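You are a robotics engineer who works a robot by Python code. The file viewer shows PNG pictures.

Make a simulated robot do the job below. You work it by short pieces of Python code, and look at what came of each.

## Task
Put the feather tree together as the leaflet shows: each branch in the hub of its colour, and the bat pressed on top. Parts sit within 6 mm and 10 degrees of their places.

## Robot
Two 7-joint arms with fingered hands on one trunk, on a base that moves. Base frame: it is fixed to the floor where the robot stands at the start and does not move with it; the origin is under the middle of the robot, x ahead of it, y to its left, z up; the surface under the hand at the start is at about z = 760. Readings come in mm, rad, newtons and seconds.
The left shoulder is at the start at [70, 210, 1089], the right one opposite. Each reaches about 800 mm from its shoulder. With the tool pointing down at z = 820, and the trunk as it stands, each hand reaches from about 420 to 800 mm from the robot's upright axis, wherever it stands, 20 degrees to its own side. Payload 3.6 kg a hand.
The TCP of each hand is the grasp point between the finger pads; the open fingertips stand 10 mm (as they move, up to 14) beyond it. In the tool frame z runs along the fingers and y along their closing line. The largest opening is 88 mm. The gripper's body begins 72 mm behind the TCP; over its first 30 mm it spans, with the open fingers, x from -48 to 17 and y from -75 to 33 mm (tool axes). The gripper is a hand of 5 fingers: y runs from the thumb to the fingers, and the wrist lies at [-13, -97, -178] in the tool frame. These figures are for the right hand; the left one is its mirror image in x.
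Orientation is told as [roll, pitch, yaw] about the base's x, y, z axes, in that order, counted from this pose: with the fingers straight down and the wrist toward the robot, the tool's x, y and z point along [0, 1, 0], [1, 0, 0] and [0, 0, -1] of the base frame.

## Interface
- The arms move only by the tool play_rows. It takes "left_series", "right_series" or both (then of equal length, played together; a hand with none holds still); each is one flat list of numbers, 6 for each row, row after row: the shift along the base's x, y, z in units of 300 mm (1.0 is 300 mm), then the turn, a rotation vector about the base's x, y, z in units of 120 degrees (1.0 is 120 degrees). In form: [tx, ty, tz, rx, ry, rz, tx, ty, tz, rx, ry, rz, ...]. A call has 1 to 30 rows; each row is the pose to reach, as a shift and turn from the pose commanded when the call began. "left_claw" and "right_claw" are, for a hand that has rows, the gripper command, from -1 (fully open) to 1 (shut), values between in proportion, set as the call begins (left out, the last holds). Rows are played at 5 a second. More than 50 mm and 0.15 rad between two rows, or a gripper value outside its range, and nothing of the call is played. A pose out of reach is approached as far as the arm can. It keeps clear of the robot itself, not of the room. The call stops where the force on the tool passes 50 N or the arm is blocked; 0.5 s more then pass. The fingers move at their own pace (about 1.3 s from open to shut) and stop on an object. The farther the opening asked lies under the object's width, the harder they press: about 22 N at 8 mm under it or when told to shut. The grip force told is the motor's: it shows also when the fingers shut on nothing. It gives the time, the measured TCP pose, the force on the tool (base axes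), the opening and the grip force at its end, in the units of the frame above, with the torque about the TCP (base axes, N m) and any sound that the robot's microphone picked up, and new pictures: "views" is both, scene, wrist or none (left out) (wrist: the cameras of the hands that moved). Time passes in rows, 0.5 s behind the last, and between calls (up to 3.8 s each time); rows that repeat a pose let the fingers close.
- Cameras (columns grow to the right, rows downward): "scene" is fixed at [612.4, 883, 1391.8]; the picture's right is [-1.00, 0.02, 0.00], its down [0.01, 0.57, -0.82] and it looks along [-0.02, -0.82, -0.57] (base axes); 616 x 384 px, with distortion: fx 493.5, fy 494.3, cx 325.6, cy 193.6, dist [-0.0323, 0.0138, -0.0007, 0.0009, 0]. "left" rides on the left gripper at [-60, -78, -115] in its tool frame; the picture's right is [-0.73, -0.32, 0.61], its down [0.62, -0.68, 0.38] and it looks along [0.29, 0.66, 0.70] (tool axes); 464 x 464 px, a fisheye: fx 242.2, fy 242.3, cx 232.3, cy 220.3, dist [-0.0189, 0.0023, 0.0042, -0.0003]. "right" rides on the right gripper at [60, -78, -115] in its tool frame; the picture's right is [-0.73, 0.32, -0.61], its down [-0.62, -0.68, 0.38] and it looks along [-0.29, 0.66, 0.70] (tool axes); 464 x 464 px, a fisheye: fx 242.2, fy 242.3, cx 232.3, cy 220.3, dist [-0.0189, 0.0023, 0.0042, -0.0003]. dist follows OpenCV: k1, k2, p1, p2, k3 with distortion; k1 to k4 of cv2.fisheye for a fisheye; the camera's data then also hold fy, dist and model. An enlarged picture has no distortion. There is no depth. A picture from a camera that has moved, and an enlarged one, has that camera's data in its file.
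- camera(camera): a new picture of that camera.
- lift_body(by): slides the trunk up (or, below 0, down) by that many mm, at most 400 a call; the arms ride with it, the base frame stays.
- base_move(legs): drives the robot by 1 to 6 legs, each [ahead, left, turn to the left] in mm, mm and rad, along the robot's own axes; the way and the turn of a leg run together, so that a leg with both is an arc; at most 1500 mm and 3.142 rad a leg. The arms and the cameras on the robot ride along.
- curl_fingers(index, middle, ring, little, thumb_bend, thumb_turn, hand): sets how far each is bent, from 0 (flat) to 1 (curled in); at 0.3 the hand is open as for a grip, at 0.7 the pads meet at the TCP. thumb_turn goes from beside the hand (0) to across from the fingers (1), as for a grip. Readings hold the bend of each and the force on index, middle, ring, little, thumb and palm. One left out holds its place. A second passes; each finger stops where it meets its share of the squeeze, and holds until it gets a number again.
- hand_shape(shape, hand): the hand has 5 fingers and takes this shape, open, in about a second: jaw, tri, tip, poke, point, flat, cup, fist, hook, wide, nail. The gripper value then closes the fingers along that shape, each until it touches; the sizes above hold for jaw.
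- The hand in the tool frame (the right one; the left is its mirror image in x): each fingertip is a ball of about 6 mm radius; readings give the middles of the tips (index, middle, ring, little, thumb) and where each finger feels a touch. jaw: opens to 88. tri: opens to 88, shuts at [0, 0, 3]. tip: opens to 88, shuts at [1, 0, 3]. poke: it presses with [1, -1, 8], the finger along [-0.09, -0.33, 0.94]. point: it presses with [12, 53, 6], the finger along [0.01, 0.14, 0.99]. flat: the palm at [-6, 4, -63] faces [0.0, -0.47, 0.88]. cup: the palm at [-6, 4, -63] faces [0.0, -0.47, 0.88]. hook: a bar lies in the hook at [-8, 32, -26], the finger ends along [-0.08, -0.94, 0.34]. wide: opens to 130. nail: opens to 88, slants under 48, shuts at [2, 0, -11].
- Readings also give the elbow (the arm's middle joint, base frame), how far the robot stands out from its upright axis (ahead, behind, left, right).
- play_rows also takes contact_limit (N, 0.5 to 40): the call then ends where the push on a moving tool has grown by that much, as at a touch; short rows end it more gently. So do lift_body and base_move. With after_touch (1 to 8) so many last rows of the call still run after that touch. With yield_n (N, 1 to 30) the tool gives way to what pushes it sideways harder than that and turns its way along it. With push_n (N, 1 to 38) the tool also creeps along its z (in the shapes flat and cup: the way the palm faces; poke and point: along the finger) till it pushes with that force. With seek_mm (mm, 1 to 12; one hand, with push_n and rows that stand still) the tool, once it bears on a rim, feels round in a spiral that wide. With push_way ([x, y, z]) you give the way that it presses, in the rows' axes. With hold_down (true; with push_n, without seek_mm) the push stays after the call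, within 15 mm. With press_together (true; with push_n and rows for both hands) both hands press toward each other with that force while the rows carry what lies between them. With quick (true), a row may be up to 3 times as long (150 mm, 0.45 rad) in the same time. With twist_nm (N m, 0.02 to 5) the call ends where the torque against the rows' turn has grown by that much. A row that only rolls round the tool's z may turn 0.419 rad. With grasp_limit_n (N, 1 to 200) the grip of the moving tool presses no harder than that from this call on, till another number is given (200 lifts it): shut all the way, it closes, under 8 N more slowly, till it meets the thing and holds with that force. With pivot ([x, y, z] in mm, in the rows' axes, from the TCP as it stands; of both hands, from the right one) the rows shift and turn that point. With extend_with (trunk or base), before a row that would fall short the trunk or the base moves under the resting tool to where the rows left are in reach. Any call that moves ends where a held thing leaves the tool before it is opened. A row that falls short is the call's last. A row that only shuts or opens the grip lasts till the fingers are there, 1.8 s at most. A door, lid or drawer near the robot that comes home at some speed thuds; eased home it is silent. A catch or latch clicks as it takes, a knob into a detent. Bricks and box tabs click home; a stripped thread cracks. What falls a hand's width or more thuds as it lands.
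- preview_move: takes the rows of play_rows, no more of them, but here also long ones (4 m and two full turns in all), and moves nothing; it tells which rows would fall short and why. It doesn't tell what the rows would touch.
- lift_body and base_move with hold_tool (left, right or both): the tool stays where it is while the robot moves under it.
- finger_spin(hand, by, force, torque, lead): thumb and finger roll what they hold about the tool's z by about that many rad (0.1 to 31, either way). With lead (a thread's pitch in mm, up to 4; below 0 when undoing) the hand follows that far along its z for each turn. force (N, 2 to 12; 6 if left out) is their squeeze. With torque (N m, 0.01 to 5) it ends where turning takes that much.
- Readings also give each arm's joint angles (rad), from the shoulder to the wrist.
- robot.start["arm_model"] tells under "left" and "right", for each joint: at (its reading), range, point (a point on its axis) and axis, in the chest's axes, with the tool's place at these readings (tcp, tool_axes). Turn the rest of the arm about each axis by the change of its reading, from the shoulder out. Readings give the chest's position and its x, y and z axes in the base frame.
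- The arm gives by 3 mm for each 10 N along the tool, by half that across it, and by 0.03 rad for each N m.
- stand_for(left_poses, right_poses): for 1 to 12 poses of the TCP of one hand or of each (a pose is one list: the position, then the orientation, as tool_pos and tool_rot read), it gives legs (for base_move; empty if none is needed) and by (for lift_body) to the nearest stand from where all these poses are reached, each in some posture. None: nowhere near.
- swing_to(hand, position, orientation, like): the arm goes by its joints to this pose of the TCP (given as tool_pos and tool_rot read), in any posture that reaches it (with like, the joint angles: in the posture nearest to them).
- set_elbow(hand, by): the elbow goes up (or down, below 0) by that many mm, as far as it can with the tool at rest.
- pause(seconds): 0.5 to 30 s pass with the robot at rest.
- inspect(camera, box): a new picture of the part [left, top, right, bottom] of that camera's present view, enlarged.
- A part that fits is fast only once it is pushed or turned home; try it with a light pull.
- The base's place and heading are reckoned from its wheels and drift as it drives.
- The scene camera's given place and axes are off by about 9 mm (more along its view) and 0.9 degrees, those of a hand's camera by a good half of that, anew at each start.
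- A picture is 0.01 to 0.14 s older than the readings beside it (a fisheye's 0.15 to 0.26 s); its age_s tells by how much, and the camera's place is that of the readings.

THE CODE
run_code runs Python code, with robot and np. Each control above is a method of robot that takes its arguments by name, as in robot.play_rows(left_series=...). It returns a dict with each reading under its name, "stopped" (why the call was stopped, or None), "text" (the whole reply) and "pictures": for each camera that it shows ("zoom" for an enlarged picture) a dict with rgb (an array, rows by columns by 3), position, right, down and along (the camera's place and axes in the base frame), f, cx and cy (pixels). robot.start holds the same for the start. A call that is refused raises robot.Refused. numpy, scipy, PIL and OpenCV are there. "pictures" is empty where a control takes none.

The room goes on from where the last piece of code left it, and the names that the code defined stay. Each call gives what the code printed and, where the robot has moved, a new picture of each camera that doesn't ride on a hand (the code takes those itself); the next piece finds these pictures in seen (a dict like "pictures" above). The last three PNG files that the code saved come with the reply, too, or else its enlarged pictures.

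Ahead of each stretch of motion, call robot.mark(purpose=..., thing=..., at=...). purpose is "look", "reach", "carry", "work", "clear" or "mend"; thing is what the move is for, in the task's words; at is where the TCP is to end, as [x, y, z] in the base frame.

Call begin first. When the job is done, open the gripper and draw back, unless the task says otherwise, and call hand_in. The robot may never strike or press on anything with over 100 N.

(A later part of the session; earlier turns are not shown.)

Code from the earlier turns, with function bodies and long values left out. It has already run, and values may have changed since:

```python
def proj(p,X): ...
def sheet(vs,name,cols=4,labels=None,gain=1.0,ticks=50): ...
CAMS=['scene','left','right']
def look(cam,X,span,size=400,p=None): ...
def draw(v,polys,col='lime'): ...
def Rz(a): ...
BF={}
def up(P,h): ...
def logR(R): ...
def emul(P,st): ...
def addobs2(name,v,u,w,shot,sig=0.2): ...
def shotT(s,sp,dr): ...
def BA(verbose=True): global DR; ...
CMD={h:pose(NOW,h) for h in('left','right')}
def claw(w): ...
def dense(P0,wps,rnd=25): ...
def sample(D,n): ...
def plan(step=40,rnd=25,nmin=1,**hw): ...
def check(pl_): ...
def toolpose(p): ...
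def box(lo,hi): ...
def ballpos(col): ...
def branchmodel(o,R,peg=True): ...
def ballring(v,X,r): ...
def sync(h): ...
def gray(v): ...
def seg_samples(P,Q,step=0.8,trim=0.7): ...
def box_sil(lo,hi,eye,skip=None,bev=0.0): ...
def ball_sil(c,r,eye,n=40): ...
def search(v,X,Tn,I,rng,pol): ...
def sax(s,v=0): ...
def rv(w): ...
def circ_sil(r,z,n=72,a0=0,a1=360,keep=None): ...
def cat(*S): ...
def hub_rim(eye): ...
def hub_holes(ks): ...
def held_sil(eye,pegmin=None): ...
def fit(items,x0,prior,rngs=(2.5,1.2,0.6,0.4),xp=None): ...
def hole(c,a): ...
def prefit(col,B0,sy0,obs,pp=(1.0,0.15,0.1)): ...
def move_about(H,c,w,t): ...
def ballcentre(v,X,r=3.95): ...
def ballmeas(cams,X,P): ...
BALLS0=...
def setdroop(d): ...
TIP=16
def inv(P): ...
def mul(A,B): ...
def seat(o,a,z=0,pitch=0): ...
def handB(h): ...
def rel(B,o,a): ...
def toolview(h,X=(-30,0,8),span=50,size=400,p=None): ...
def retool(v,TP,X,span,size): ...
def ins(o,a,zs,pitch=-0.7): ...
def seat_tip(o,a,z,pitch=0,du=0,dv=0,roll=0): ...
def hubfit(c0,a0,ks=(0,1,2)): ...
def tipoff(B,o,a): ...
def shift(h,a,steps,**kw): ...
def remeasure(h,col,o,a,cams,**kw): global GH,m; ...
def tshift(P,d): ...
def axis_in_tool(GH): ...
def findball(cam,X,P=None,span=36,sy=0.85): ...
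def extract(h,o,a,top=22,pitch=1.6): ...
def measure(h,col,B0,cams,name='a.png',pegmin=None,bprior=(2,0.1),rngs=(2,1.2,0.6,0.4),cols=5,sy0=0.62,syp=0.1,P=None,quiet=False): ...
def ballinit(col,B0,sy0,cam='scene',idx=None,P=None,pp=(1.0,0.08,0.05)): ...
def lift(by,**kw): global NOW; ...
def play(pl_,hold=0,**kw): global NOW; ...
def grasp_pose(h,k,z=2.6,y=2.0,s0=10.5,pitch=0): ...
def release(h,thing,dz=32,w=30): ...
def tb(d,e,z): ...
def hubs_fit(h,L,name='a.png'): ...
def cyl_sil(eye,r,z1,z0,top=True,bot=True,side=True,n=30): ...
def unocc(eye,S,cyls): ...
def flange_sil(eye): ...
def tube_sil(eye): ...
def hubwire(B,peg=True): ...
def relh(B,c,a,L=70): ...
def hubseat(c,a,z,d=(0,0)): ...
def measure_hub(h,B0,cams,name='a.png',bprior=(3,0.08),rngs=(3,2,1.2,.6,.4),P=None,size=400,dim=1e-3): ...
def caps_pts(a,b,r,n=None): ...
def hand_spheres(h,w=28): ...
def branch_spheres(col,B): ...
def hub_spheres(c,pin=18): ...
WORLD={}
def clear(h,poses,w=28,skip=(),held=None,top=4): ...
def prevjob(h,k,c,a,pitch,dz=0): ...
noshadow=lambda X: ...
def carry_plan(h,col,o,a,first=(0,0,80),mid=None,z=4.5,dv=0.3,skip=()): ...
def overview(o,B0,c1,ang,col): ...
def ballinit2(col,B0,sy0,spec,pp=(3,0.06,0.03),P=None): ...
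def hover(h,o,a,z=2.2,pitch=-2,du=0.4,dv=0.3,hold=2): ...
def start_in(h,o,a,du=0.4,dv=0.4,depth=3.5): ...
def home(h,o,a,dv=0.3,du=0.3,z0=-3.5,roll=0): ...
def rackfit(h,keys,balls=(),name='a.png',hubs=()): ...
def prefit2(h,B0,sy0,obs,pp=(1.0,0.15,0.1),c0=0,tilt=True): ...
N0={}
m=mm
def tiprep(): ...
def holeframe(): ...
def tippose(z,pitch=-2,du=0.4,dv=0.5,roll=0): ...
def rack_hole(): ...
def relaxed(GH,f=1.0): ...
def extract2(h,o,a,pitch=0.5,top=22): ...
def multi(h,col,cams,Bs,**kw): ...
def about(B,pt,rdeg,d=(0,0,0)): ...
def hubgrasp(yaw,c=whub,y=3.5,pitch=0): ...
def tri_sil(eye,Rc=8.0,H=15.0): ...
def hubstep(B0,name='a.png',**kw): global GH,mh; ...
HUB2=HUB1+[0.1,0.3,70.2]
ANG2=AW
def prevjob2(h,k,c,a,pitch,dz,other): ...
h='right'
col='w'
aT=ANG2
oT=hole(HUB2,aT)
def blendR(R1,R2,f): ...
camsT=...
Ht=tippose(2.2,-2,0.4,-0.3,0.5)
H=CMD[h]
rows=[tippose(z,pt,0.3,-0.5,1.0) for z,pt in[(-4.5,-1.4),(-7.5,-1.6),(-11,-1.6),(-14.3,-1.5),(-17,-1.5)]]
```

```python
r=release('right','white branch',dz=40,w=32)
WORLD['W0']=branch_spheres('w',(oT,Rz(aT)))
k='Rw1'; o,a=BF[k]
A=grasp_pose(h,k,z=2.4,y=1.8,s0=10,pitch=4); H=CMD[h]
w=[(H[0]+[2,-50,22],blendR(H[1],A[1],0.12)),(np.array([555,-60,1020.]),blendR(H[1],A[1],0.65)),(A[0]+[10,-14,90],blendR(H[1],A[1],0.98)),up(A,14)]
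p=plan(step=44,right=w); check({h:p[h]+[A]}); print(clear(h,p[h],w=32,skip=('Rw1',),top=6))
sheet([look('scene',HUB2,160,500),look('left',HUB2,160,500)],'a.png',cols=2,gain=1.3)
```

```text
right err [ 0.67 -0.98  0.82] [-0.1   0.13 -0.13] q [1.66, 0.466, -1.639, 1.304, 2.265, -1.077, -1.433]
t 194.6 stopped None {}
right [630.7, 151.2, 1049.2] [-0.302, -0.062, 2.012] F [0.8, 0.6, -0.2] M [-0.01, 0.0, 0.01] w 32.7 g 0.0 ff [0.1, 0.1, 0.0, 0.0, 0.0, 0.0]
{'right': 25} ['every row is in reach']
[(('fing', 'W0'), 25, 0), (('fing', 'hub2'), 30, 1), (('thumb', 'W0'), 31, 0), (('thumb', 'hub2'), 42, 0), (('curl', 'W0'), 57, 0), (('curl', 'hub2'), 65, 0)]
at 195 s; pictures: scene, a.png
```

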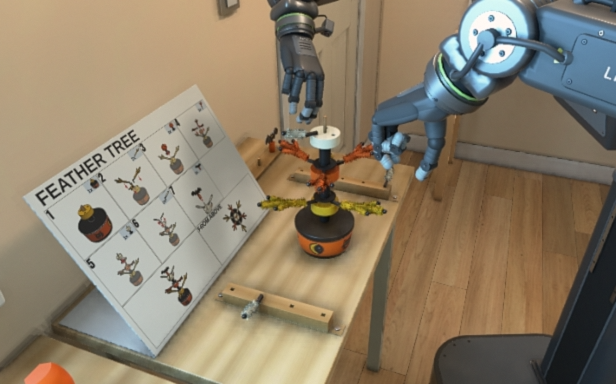

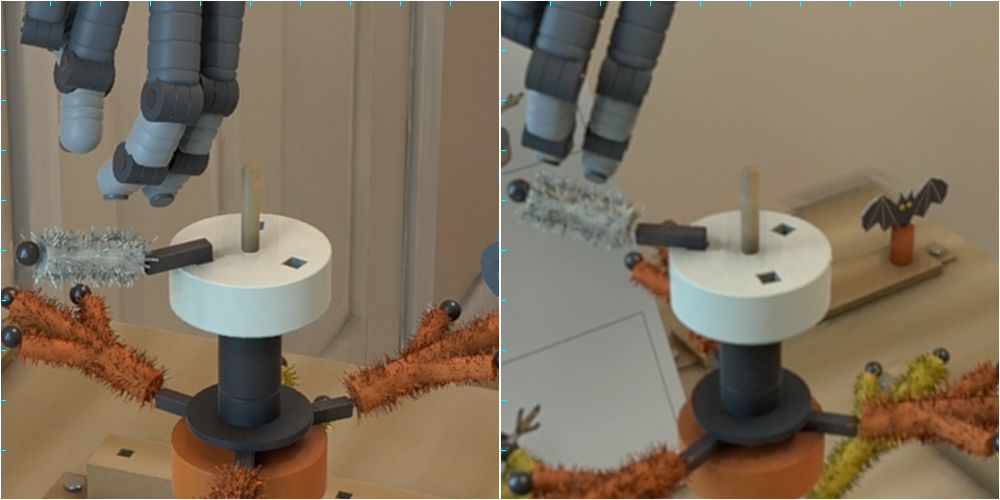

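```python
robot.mark(purpose='reach',thing='white branch',at=[float(x) for x in A[0]])
r=play(p,hold=3,right_claw=claw(27))
TT=rackfit('right',['Rw1'],[],'b.png',holes=['Ro1','Ry','Rw2']); print('hand vs aim (tool)',A[1].T@(TT[0]-up(A,14)[0]))
v=look('scene',o+Rz(a)@[28,0,8],90,500); v=draw(v,branchmodel(o,Rz(a))); v['marks']=[(proj(v,o+Rz(a)@BALLS0['w'][0])[0],'red')]
v1=look('left',o+Rz(a)@[28,0,8],90,500); v1=draw(v1,branchmodel(o,Rz(a))); v1['marks']=[(proj(v1,o+Rz(a)@BALLS0['w'][0])[0],'red')]
sheet([v,v1],'a.png',cols=2,gain=1.3)
```

```text
right err [-0.88 -0.57  1.3 ] [0.11 0.2  0.3 ] q [1.641, 0.66, -2.466, 2.255, 0.618, -1.417, 2.224]
t 200.0 stopped None {}
right [435.7, -58.8, 811.4] [-0.227, 0.072, -0.38] F [0.0, -0.2, 0.2] M [-0.01, -0.01, -0.02] w 29.2 g 0.0 ff [0.1, 0.0, 0.0, 0.0, 0.1, 0.0]
fit [0.91 0.69 0.89] [ 0.02 -0.02 -0.1 ] {'n': 85, 'inl': 0.88, 'med': 0.043} true-cmd [-0.72 -2.82 -0.59]
hand vs aim (tool) [-2.69  0.43  1.2 ]
at 200 s; pictures: scene, b.png, a.png
```

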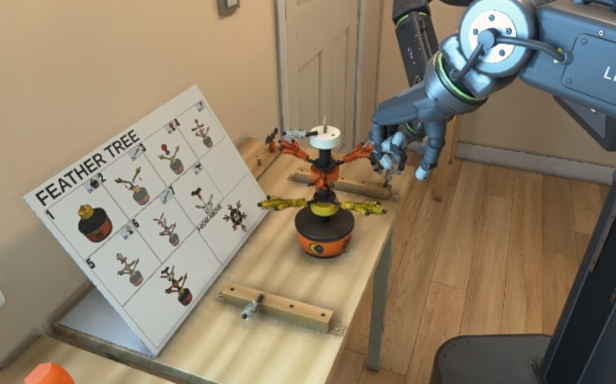

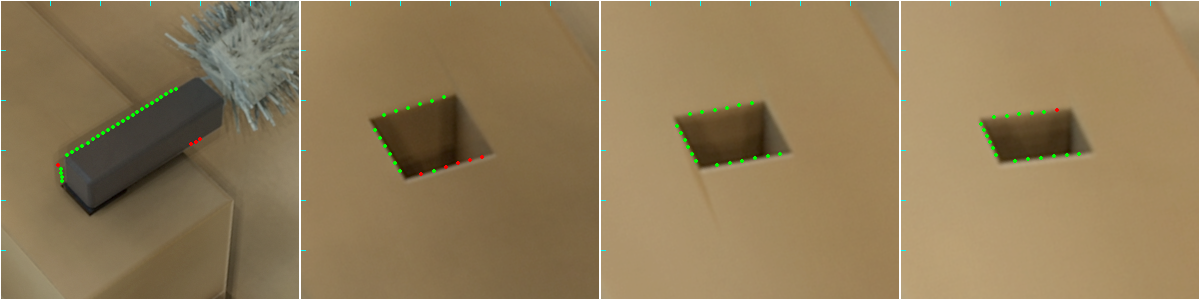

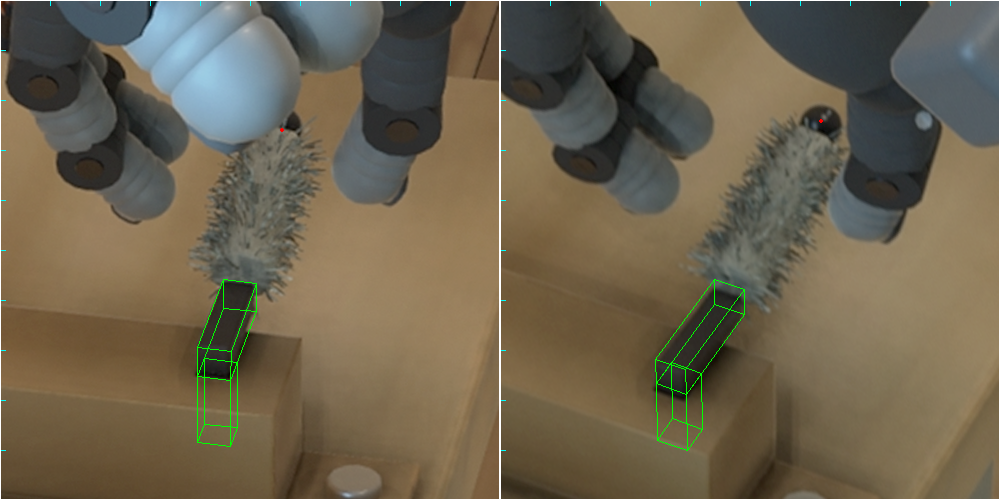

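```python
CMD[h]=TT; p=plan(step=7,right=[A]); check(p)
r=play(p,hold=2)
TT=rackfit('right',['Rw1'],[],'b.png',holes=['Ro1','Ry','Rw2']); d=A[1].T@(TT[0]-A[0]); print('hand vs aim (tool)',d); CMD[h]=TT
```

```text
{'right': 3} ['every row is in reach']
right err [0.32 0.83 2.9 ] [ 0.06  0.22 -0.27] q [1.614, 0.618, -2.485, 2.208, 0.614, -1.395, 2.26]
t 201.1 stopped None {}
right [436.9, -57.4, 799.0] [-0.228, 0.072, -0.39] F [-0.9, -0.7, -0.7] M [0.0, 0.03, 0.01] w 29.2 g 0.0 ff [0.0, 0.0, 0.1, 0.1, 0.0, 0.0]
fit [ 1.46  1.18 -0.45] [ 0.04  0.03 -0.05] {'n': 85, 'inl': 0.92, 'med': 0.044} true-cmd [ 0.91 -0.58  0.52]
hand vs aim (tool) [-0.33  1.03 -0.53]
at 201 s; pictures: scene, b.png
```

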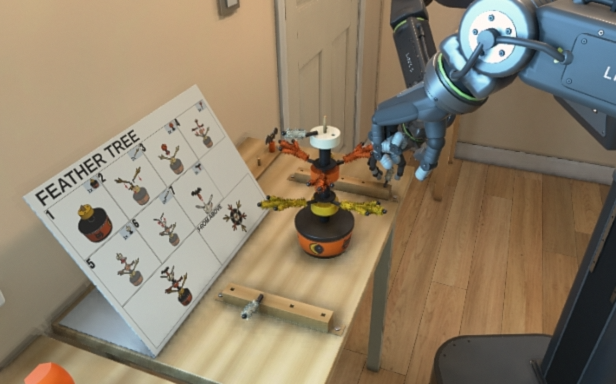

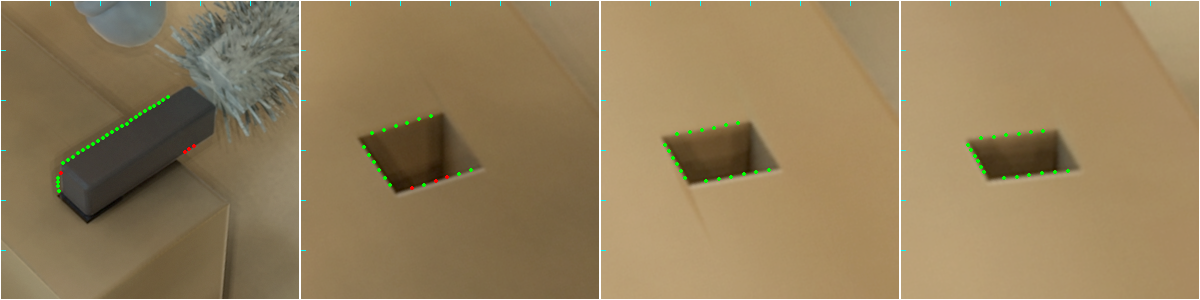

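```python
r=play({h:[tshift(TT,(0.2,-0.6,1.5))]},hold=3,right_claw=1,grasp_limit_n=7.5); print(r['right_fingertips'],r['right_touch'])
GH=mul(inv((o,Rz(a))),CMD[h]); N0['right']=(-0.06,0)
camsR=dict(right=dict(rholes=['Ro1','Ry','Rw2'],keep=noshadow),scene=dict(keep=noshadow,rholes=['Ro1']),left=dict(keep=noshadow,rholes=['Ro1'],balls=[0]))
remeasure(h,col,o,a,camsR,pegmin=0,sy0=.82,syp=.05,B0=(o,Rz(a)@rv(np.radians([0,0,-3.5]))),bprior=(.3,.03),npri=.02,name='d.png',cols=5,rngs=(2,1.2,.8,.6,.4)); axis_in_tool(GH)
```

```text
right err [-0.49  0.59  2.53] [ 0.15  0.11 -0.34] q [1.609, 0.616, -2.485, 2.21, 0.609, -1.398, 2.264]
t 203.2 stopped None {}
right [436.3, -58.1, 797.7] [-0.226, 0.072, -0.39] F [0.0, -0.2, 0.6] M [-0.03, -0.01, -0.04] w 7.5 g 7.8 ff [3.6, 3.2, 0.0, 0.0, 6.3, 0.0]
[[8.5, 8.8, 3.2], [-6.8, 10.0, 3.4], [-20.9, -6.0, -53.1], [-29.7, -6.3, -58.6], [0.3, -10.1, 1.9]] [[8.3, 4.8, 2.7], [-6.9, 5.0, 3.2], None, None, [-0.4, -5.4, 3.2]]
right cam err [ 1.72 -0.3   0.11] [ 0.02  0.02 -0.02]
scene cam err [ 0.19 -0.11  0.07] [-0. -0.  0.]
left cam err [ 0.27  0.11 -0.99] [0.05 0.01 0.02]
{'n': 182, 'inl': 0.88, 'med': 0.036} branch change [-0.09 -0.02 -0.04] [-0.09 -0.72  0.8 ] sy 0.738 hub turn 0.0 c 1.5 n [-0.06 -0.01] hub tilt [-0.  0.]
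  seat: origin [ 0.03 -0.25  0.01] peg tip [ -0.02  -0.05 -15.99] rot [ 0.7   0.19 -2.7 ]
hand [-0.31 -1.17  1.06] [ 0.01  0.1  -0.06]
slip [-0.31  0.59  1.16] [-0.8  -0.22  2.64] hand in branch [29.22 -0.68 11.43]
stem axis in tool [8.06 1.27 2.61] [-8.99  0.41  2.45]
at 203 s; pictures: scene, d.png
```

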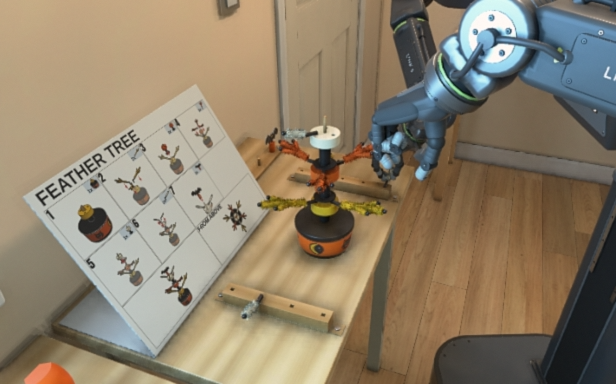

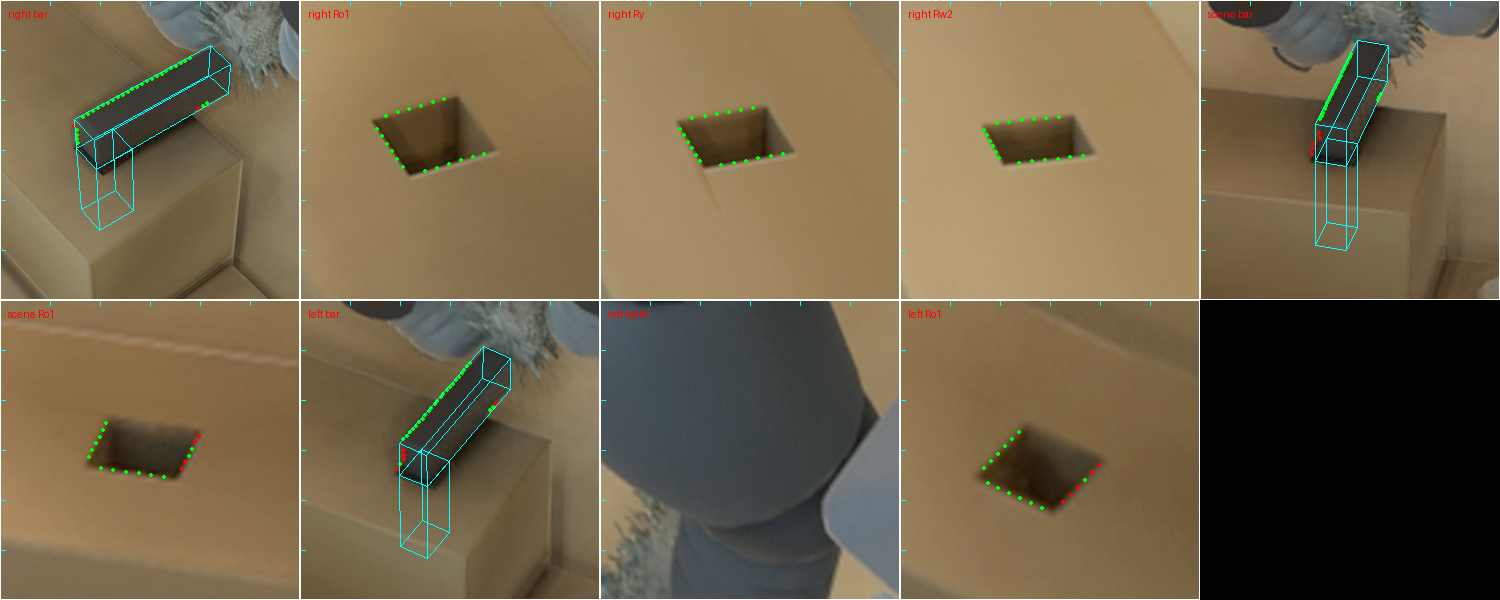

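```python
aT=ANG2-120; oT=hole(HUB2,aT)
robot.mark(purpose='carry',thing='white branch',at=[float(x) for x in mul(seat(oT,aT),GH)[0]])
rows=[mul(seat_tip(o,a,z-TIP,0.4),relaxed(GH,0.8)) for z in(1,4,8,13,18,23)]
print(Rz(-a)@(rows[0][0]-CMD[h][0])); check({h:rows})
r=play({h:rows},contact_limit=4); print(r['right_fingertips'],r['right_touch']); del WORLD['Rw1']
camsR=dict(right=dict(rholes=['Ro1','Ry','Rw2']),scene=dict(rholes=['Ro1']),left=dict(rholes=['Ro1']))
B0=handB(h); Bs=[about(B0,(30,0,9),r_,d_) for r_,d_ in[((0,0,0),(0,0,0)),((0,0,2.5),(0,0,0)),((0,2,2),(0,0,0)),((0,-2,2),(0,0,-1))]]
mm=multi(h,col,camsR,Bs,pegmin=-12,sy0=.66,syp=.05,npri=.02,bprior=(1.5,.05),rngs=(2,1.2,.8,.6,.4))
remeasure(h,col,o,a,camsR,pegmin=-12,sy0=mm['sy'],syp=.04,B0=mm['B'],bprior=(1,.04),npri=.02,name='d.png',cols=4,rngs=(1.2,.8,.6,.4)); axis_in_tool(GH)
```

```text
[0.16 1.78 0.89]
{'right': 6} ['every row is in reach']
right err [0.59 1.47 1.08] [ 0.04 -0.15 -0.81] q [1.669, 0.649, -2.466, 2.264, 0.649, -1.419, 2.231]
t 204.9 stopped None {}
right [438.0, -57.3, 820.2] [-0.226, 0.072, -0.39] F [0.2, -0.2, -0.2] M [-0.01, -0.03, -0.01] w 7.4 g 7.5 ff [3.4, 3.2, 0.0, 0.0, 6.5, 0.0]
[[6.9, 9.3, 4.0], [-6.8, 10.0, 3.4], [-20.9, -4.4, -55.2], [-30.5, -5.1, -59.0], [0.3, -10.1, 1.9]] [[7.7, 5.3, 3.1], [-7.3, 5.0, 3.2], None, None, [0.1, -5.7, 3.4]]
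{'n': 300, 'inl': 0.81, 'med': 0.041} 243 [447.95 -31.63 807.08] 0.704
{'n': 300, 'inl': 0.79, 'med': 0.045} 237 [447.87 -31.58 807.2 ] 0.705
{'n': 300, 'inl': 0.79, 'med': 0.042} 237 [447.86 -31.58 807.15] 0.705
{'n': 300, 'inl': 0.8, 'med': 0.04} 240 [447.9  -31.71 806.99] 0.705
right cam err [1.15 0.85 1.55] [-0.05 -0.11 -0.04]
scene cam err [ 0.41 -0.27  0.08] [0. 0. 0.]
left cam err [-0.01  0.61 -0.57] [ 0.05 -0.01  0.02]
{'n': 300, 'inl': 0.82, 'med': 0.041} branch change [-0.01 -0.15 -0.31] [0.49 0.38 0.39] sy 0.71 hub turn 0.0 c 1.5 n [-0.05 -0.01] hub tilt [-0. -0.]
  seat: origin [ 0.39 -0.72 21.96] peg tip [-0.3  -1.93  6.02] rot [-4.35  2.51  0.06]
hand [-0.29 -0.79 -1.29] [-0.13  0.03 -0.55]
slip [-1.03 -0.96  0.7 ] [ 4.95 -2.31 -2.77] hand in branch [28.19 -1.64 12.13]
stem axis in tool [7.43 1.51 3.31] [-9.63  1.83  3.79]
at 205 s; pictures: scene, d.png
```

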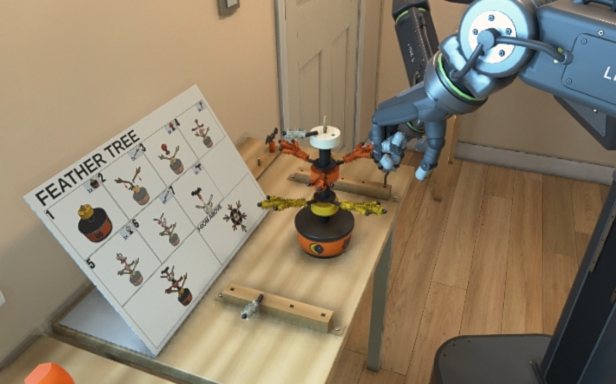

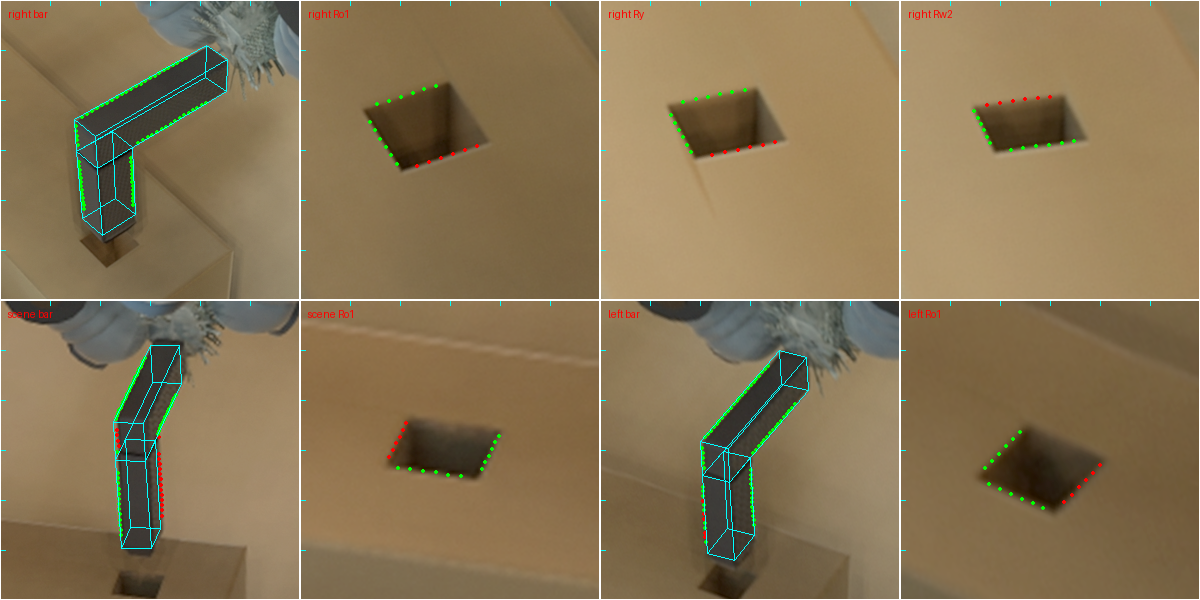

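```python
H=CMD[h]; Ht=mul(seat_tip(oT,aT,5.5,-2,0.4,0.0),GH)
w=[(H[0]+[30,-6,90],blendR(H[1],Ht[1],0.15)),(np.array([555,10,1045.]),blendR(H[1],Ht[1],0.8)),(Ht[0]+Rz(aT)@[10,0,24],Ht[1]),Ht]
p=plan(step=42,right=w); tail=[mul(seat_tip(oT,aT,zz,pt,0.4,0.3),GH) for zz,pt in[(0,-4),(-10,-4),(-20,-4)]]
check({h:p[h]+tail}); print(clear(h,p[h][:-3],w=9,held=lambda B:branch_spheres(col,B),top=6)); print(clear(h,p[h][-3:],w=9,held=lambda B:branch_spheres(col,B),top=4)); print(Ht)
```

```text
{'right': 15} ['every row is in reach']
[(('held', 'hub2'), 48, 8), (('held', 'O1'), 62, 6), (('cam', 'O1'), 66, 1), (('held', 'Y2'), 71, 5), (('fing', 'hub2'), 74, 8), (('held', 'W0'), 76, 8)]
[(('held', 'hub2'), 3, 2), (('held', 'W0'), 22, 2), (('fing', 'hub2'), 27, 2), (('thumb', 'hub2'), 34, 2)]
(array([ 581.79,   88.63, 1039.42]), array([[ 0.12,  0.99, -0.03],
       [ 0.95, -0.12, -0.3 ],
       [-0.3 ,  0.  , -0.95]]))
at 205 s; pictures: scene
```

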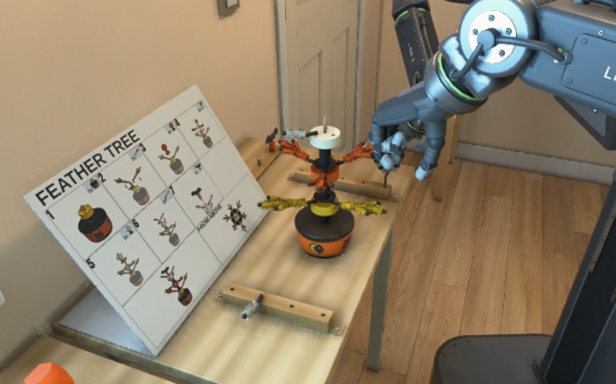

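```python
r=play(p,hold=3,grasp_limit_n=8); print(r['right_fingertips'],r['right_touch'])
v2=overview(oT,handB(h),HUB2,ANG2,col)
```

```text
right err [1.21 0.77 2.28] [0.2  0.07 0.07] q [2.208, 0.216, -2.236, 1.864, 1.386, -1.25, 1.614]
t 208.7 stopped None {}
right [583.0, 89.4, 1041.7] [-0.304, -0.002, -0.119] F [0.4, 0.4, -1.0] M [0.01, -0.01, 0.01] w 6.8 g 7.5 ff [3.8, 3.1, 0.0, 0.0, 6.6, 0.0]
[[7.6, 8.8, 2.8], [-6.8, 10.0, 3.4], [-20.9, -4.4, -55.2], [-30.5, -5.1, -59.0], [0.7, -9.0, 2.3]] [[8.2, 4.4, 4.4], [-7.0, 4.7, 2.8], None, None, [0.5, -5.3, 2.9]]
at 209 s; pictures: scene, b.png
```

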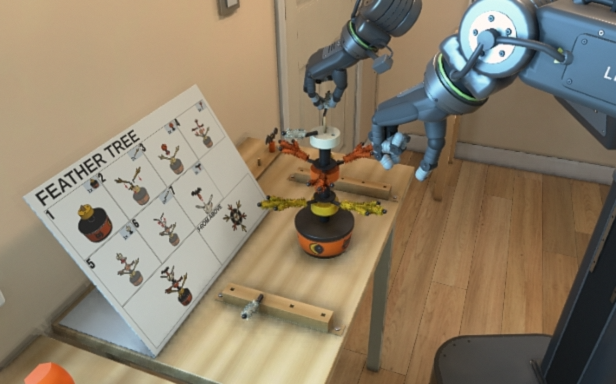

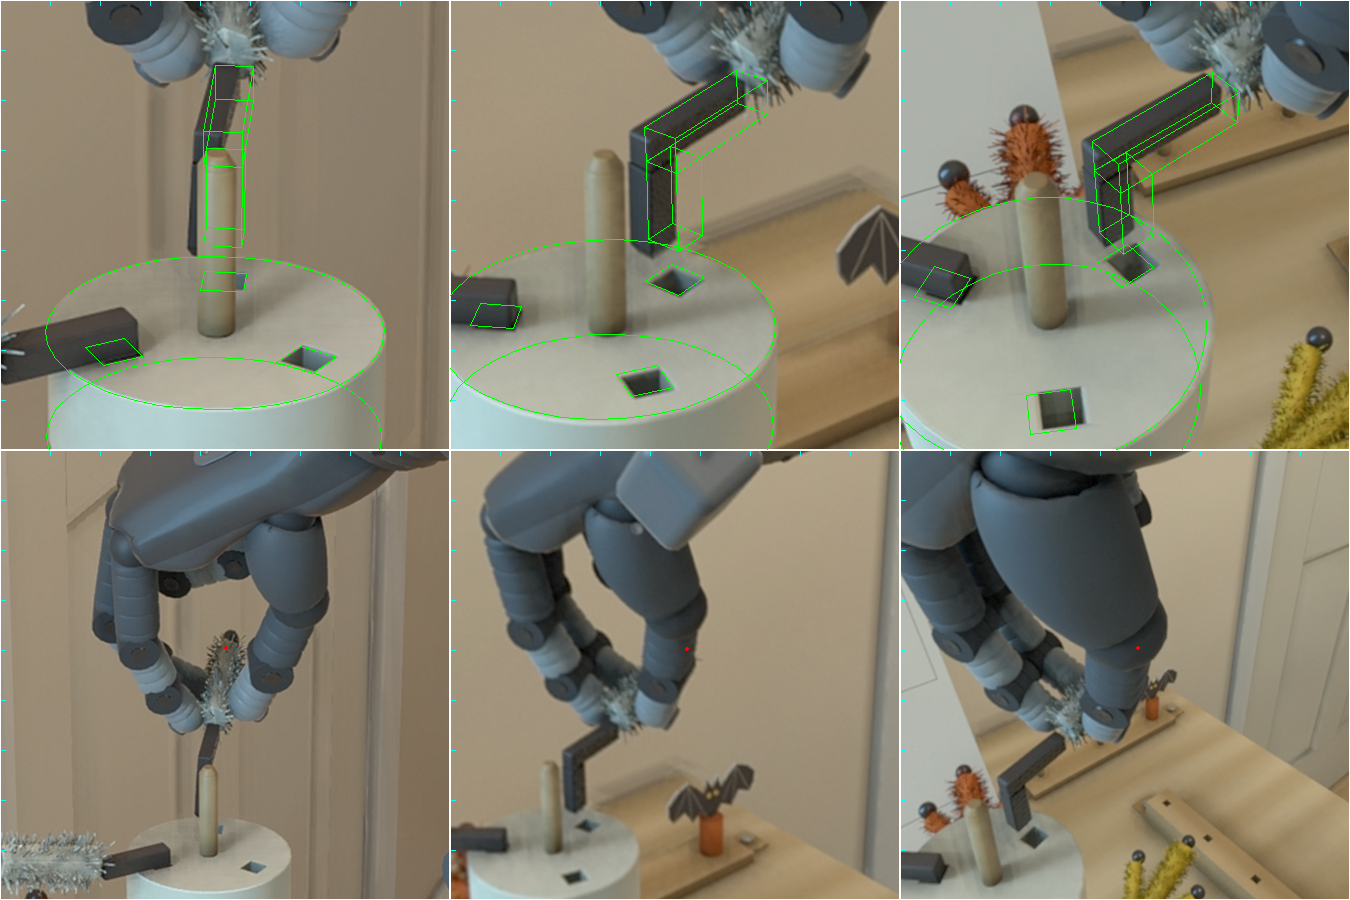

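```python
camsT=dict(right=dict(hub=(HUB2,ANG2,[1,2])),left=dict(hub=(HUB2,ANG2,[1,2])),scene=dict(hub=(HUB2,ANG2,[1]),keep=lambda X:X[:,2]>0))
B0=handB(h); Bs=[about(B0,(0,0,0),r_,d_) for r_,d_ in[((0,-2,-3),(-1.5,2.7,0)),((0,0,-2),(-2,2.5,0)),((2,-3,-3),(-2.5,2,0)),((2,-1,-3),(-1,2.7,0))]]
mm=multi(h,col,camsT,Bs,pegmin=-12,sy0=.66,npri=.02,rngs=(2,1.2,.8,.6,.4))
remeasure(h,col,oT,aT,camsT,B0=mm['B'],sy0=mm['sy'],npri=.02,name='d.png',cols=3,rngs=(1.2,.8,.6,.4)); axis_in_tool(GH); t=tiprep()
```

```text
{'n': 611, 'inl': 0.83, 'med': 0.057} 507 [ 587.85  119.04 1026.85] 0.699
{'n': 611, 'inl': 0.83, 'med': 0.058} 507 [ 587.86  119.04 1026.85] 0.7
{'n': 610, 'inl': 0.82, 'med': 0.058} 500 [ 587.83  119.1  1026.87] 0.698
{'n': 610, 'inl': 0.83, 'med': 0.056} 506 [ 587.86  119.06 1026.86] 0.699
right cam err [-0.44 -1.33 -0.04] [-0.01  0.05  0.05]
left cam err [-0.76  0.79  0.25] [ 0.03 -0.05 -0.03]
scene cam err [-0.2   0.    0.28] [-0.  0. -0.]
{'n': 603, 'inl': 0.82, 'med': 0.056} branch change [-0.    0.12  0.03] [ 0.03  0.55 -0.16] sy 0.695 hub turn -0.03 c 1.5 n [-0.07 -0.01] hub tilt [-0.4   0.15]
  seat: origin [-3.4   1.3  22.05] peg tip [-2.33  1.03  6.09] rot [-0.89 -3.86 -1.81]
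hand [-1.83  1.75  0.16] [ 0.03 -0.1   0.22]
slip [ 1.79  1.21 -1.43] [1.03 1.91 2.01] hand in branch [29.97 -0.43 10.7 ]
stem axis in tool [8.68 0.48 1.76] [-8.39  0.3   1.67]
TIP vs hole [-2.28  1.03  5.98] rot [-0.79 -3.44 -1.78] visual [-2.17  2.35  6.03]
at 209 s; pictures: d.png
```

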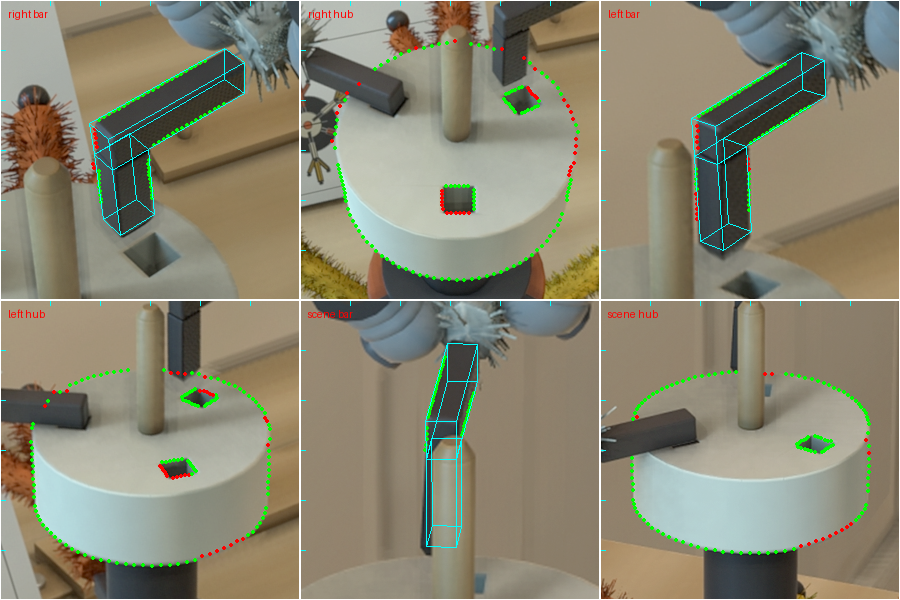

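```python
camsT['scene']['keep']=lambda X:(X[:,2]>0)|(X[:,1]>0)
remeasure(h,col,oT,aT,camsT,B0=about(m['B'],(0,0,3),(2.5,0,0)),npri=.02,name='d.png',cols=3,rngs=(1.2,.8,.6,.4)); axis_in_tool(GH); t=tiprep()
```

```text
right cam err [-0.46 -1.33 -0.07] [-0.01  0.03  0.03]
left cam err [-0.79  0.81  0.28] [ 0.04 -0.06 -0.03]
scene cam err [-0.19 -0.    0.28] [-0.  0. -0.]
{'n': 614, 'inl': 0.8, 'med': 0.057} branch change [ 0.21 -0.49 -0.1 ] [-0.38 -1.93 -0.04] sy 0.684 hub turn -0.03 c 1.5 n [-0.07 -0.02] hub tilt [-0.4   0.16]
  seat: origin [-2.92  1.84 21.93] peg tip [-1.77  2.82  6.  ] rot [ 3.56 -4.06 -1.83]
hand [-0.    0.02  0.02] [0.01 0.02 0.02]
slip [-0.43  0.39  0.15] [-4.47  0.13  0.19] hand in branch [29.54 -0.04 10.85]
stem axis in tool [8.28 0.41 2.  ] [-8.78 -0.14  1.88]
TIP vs hole [-1.73  2.81  5.89] rot [ 3.68 -3.64 -1.82] visual [-1.67  3.56  5.93]
at 209 s; pictures: d.png
```

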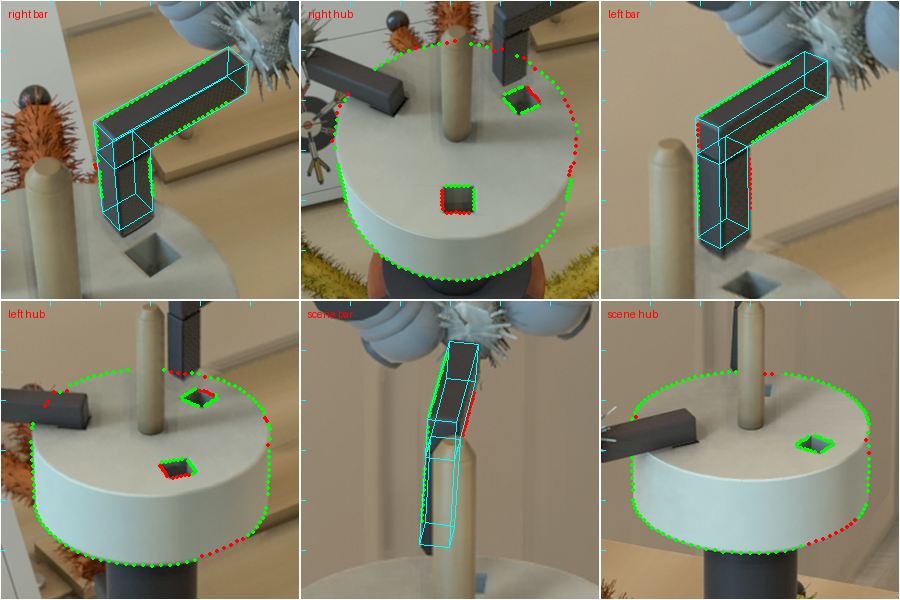

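```python
remeasure(h,col,oT,aT,camsT,npri=.15,name=None,rngs=(1.2,.8,.6,.4,.3)); axis_in_tool(GH); t=tiprep()
def bigviews(name='d.png',span=36,size=600,X=(4,0,-4)):
    vs=[]
    for c in CAMS:
        Q,t_=m['ctf',c]; v=look(c,Q@(m['S'][0]+m['S'][1]@np.array(X,float))+t_,span,size); vs.append(draw(v,[q@Q.T+t_ for q in branchmodel(*m['S'])],'cyan'))
    sheet(vs,name,cols=3,gain=1.6)
bigviews()
```

```text
right cam err [-0.37 -1.35 -0.1 ] [-0.01  0.09  0.08]
left cam err [-0.82  0.88  0.34] [ 0.05 -0.09 -0.05]
scene cam err [-0.2   0.08  0.33] [-0.  0. -0.]
{'n': 614, 'inl': 0.86, 'med': 0.046} branch change [-0.3   0.    0.05] [ 0.62  2.46 -0.13] sy 0.752 hub turn -0.14 c 1.5 n [-0.11 -0.17] hub tilt [-0.39  0.14]
  seat: origin [-2.91  1.4  22.04] peg tip [-1.86  1.67  6.08] rot [ 1.04 -3.74 -1.88]
hand [-0.01 -0.08  0.03] [ 0.   -0.06 -0.05]
slip [-0.08 -0.14  0.04] [ 2.58 -0.27 -0.09] hand in branch [29.45 -0.19 10.89]
stem axis in tool [8.22 0.36 2.03] [-8.84  0.02  1.98]
TIP vs hole [-1.82  1.7   5.98] rot [ 1.14 -3.34 -1.75] visual [-1.7   3.45  6.32]
at 209 s; pictures: d.png
```

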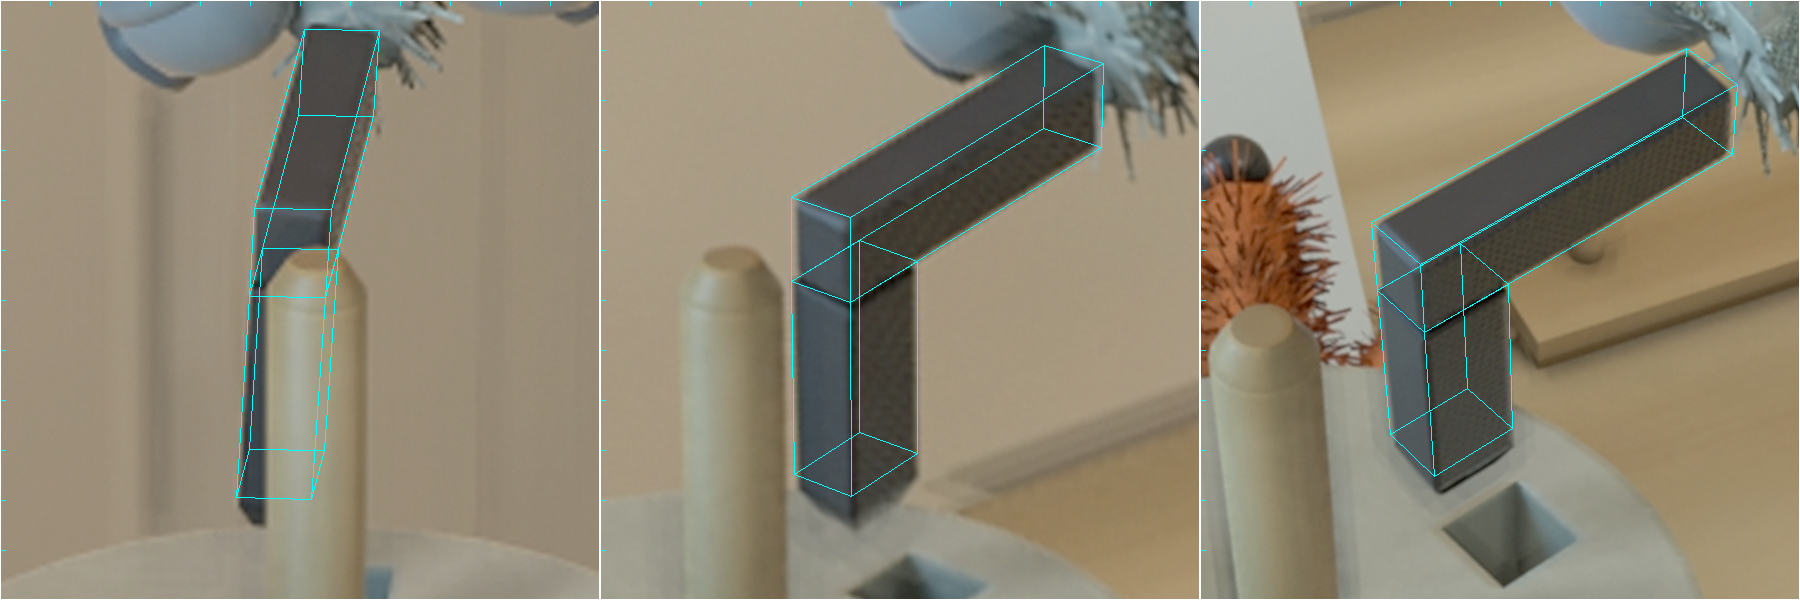

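```python
N0['right']=(-0.09,-0.15)
Ht=tippose(2.2,-2.2,0.35,-0.8,0.3); H=CMD[h]; print(Rz(-aT)@(Ht[0]-H[0]),np.degrees(logR(Ht[1]@H[1].T)))
r=play(plan(step=4,right=[Ht]),hold=2)
camsT['scene']['keep']=lambda X:(X[:,2]>0)
remeasure(h,col,oT,aT,camsT,npri=.05,name='e.png',cols=3,rngs=(2,1.2,.8,.6,.4,.3)); t=tiprep(); bigviews()
```

```text
[ 2.79 -1.23 -4.3 ] [1.22 0.77 1.73]
right err [-2.34 -1.34  0.26] [ 0.14  0.02 -0.01] q [2.203, 0.248, -2.238, 1.89, 1.365, -1.218, 1.604]
t 209.9 stopped None {}
right [579.8, 86.3, 1035.6] [-0.284, 0.01, -0.087] F [-0.7, -0.4, -0.3] M [-0.02, 0.01, 0.01] w 6.9 g 7.9 ff [3.6, 3.4, 0.0, 0.0, 6.9, 0.1]
right cam err [-0.9  -1.06  0.26] [0.01 0.06 0.1 ]
left cam err [-0.66  0.8   0.32] [ 0.04 -0.04 -0.04]
scene cam err [-0.24  0.14  0.34] [-0. -0. -0.]
{'n': 575, 'inl': 0.87, 'med': 0.05} branch change [-1.42  0.07  0.52] [0.03 0.49 1.01] sy 0.759 hub turn 0.24 c 1.5 n [-0.07 -0.19] hub tilt [-0.43  0.06]
  seat: origin [-0.32 -2.6  18.82] peg tip [ 0.42 -2.67  2.84] rot [-0.27 -2.62  0.89]
hand [ 0.44 -0.25 -0.61] [ 0.01 -0.07  0.1 ]
slip [ 0.33  0.85 -1.15] [ 0.52  0.04 -0.94] hand in branch [29.79  0.66  9.74]
TIP vs hole [ 0.42 -2.75  2.71] rot [-0.26 -2.19  0.64] visual [ 0.43 -1.08  3.03]
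at 210 s; pictures: scene, e.png, d.png
```

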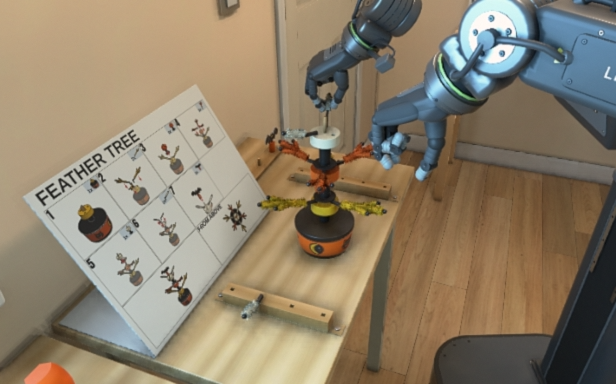

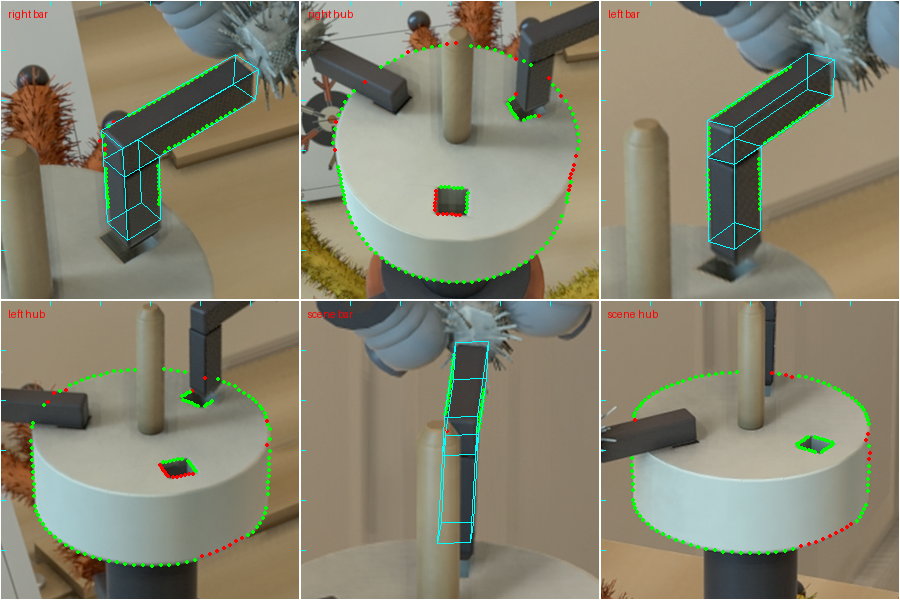

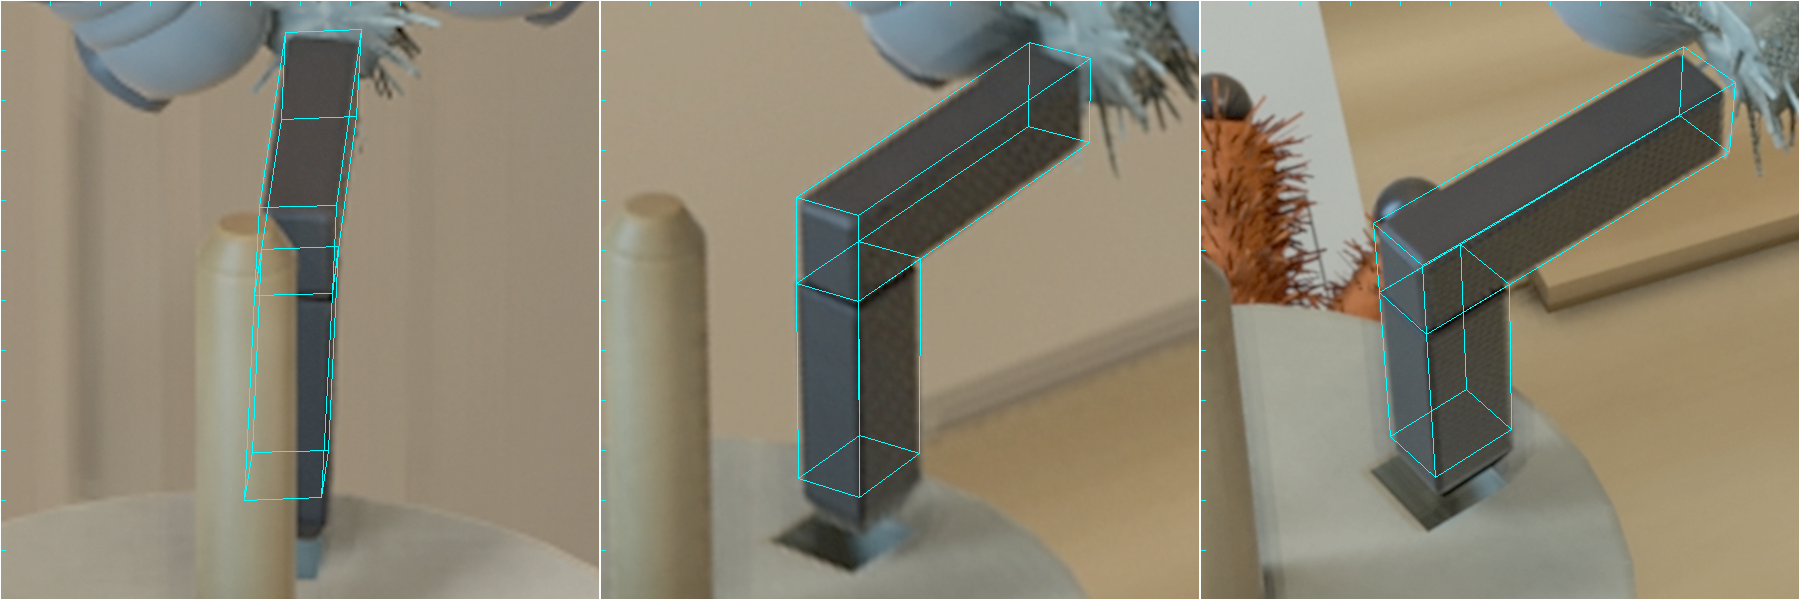

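```python
camsT['scene']['keep']=lambda X:(X[:,2]>0)|(X[:,1]<0)
remeasure(h,col,oT,aT,camsT,npri=.1,name=None,rngs=(1.2,.8,.6,.4,.3)); t=tiprep()
def vistip():
    oo,R=holeframe(); return R.T@(m['S'][0]+m['S'][1]@[0,0,-TIP]-oo)
tv=vistip()
r=shift(h,aT,[[0.35-t[0],0.7-tv[1],-0.7]],hold=1)
camsT['scene']['keep']=lambda X:(X[:,2]>0)
remeasure(h,col,oT,aT,camsT,npri=.05,name=None,rngs=(2,1.2,.8,.6,.4,.3)); t=tiprep(); bigviews()
```

```text
right cam err [-0.89 -1.05  0.3 ] [0.02 0.08 0.11]
left cam err [-0.66  0.77  0.27] [ 0.04 -0.05 -0.04]
scene cam err [-0.26  0.14  0.34] [-0. -0. -0.]
{'n': 583, 'inl': 0.87, 'med': 0.047} branch change [-0.03  0.08  0.08] [ 0.26  0.59 -0.28] sy 0.761 hub turn 0.21 c 1.5 n [-0.06 -0.21] hub tilt [-0.44  0.05]
  seat: origin [-0.41 -2.61 18.95] peg tip [ 0.26 -2.85  2.97] rot [-0.89 -2.42  0.62]
hand [ 0.01 -0.   -0.04] [-0.   -0.02 -0.02]
slip [ 0.05  0.03 -0.06] [ 0.64 -0.21  0.23] hand in branch [29.84  0.69  9.68]
TIP vs hole [ 0.28 -2.92  2.84] rot [-0.88 -1.97  0.42] visual [ 0.25 -1.32  3.16]
right err [-0.05 -0.34  2.91] [0.14 0.11 0.03] q [2.199, 0.248, -2.238, 1.88, 1.363, -1.216, 1.595]
t 210.7 stopped None {}
right [583.8, 86.6, 1036.9] [-0.284, 0.01, -0.085] F [0.0, -0.8, 0.4] M [0.0, 0.0, 0.0] w 6.9 g 7.6 ff [3.6, 3.4, 0.0, 0.1, 6.8, 0.1]
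right cam err [-0.29  0.25  1.02] [ 0.01 -0.02  0.02]
left cam err [-0.9   1.03  0.38] [ 0.05 -0.1  -0.07]
scene cam err [-0.19  0.07  0.31] [-0.  0.  0.]
{'n': 579, 'inl': 0.86, 'med': 0.044} branch change [ 0.26 -0.68 -0.9 ] [0.3  0.92 1.32] sy 0.749 hub turn 0.1 c 1.5 n [-0.09 -0.14] hub tilt [-0.42  0.13]
  seat: origin [ 0.31 -0.67 17.41] peg tip [ 0.94 -1.16  1.43] rot [-1.81 -2.22  1.97]
hand [-0.07 -0.56  0.49] [0.   0.09 0.06]
slip [-0.7  -1.37  1.45] [ 0.8  -0.2  -1.31] hand in branch [29.14 -0.68 11.13]
TIP vs hole [ 0.94 -1.19  1.29] rot [-1.71 -1.79  1.88] visual [1.01 0.78 1.59]
at 211 s; pictures: scene, d.png
```

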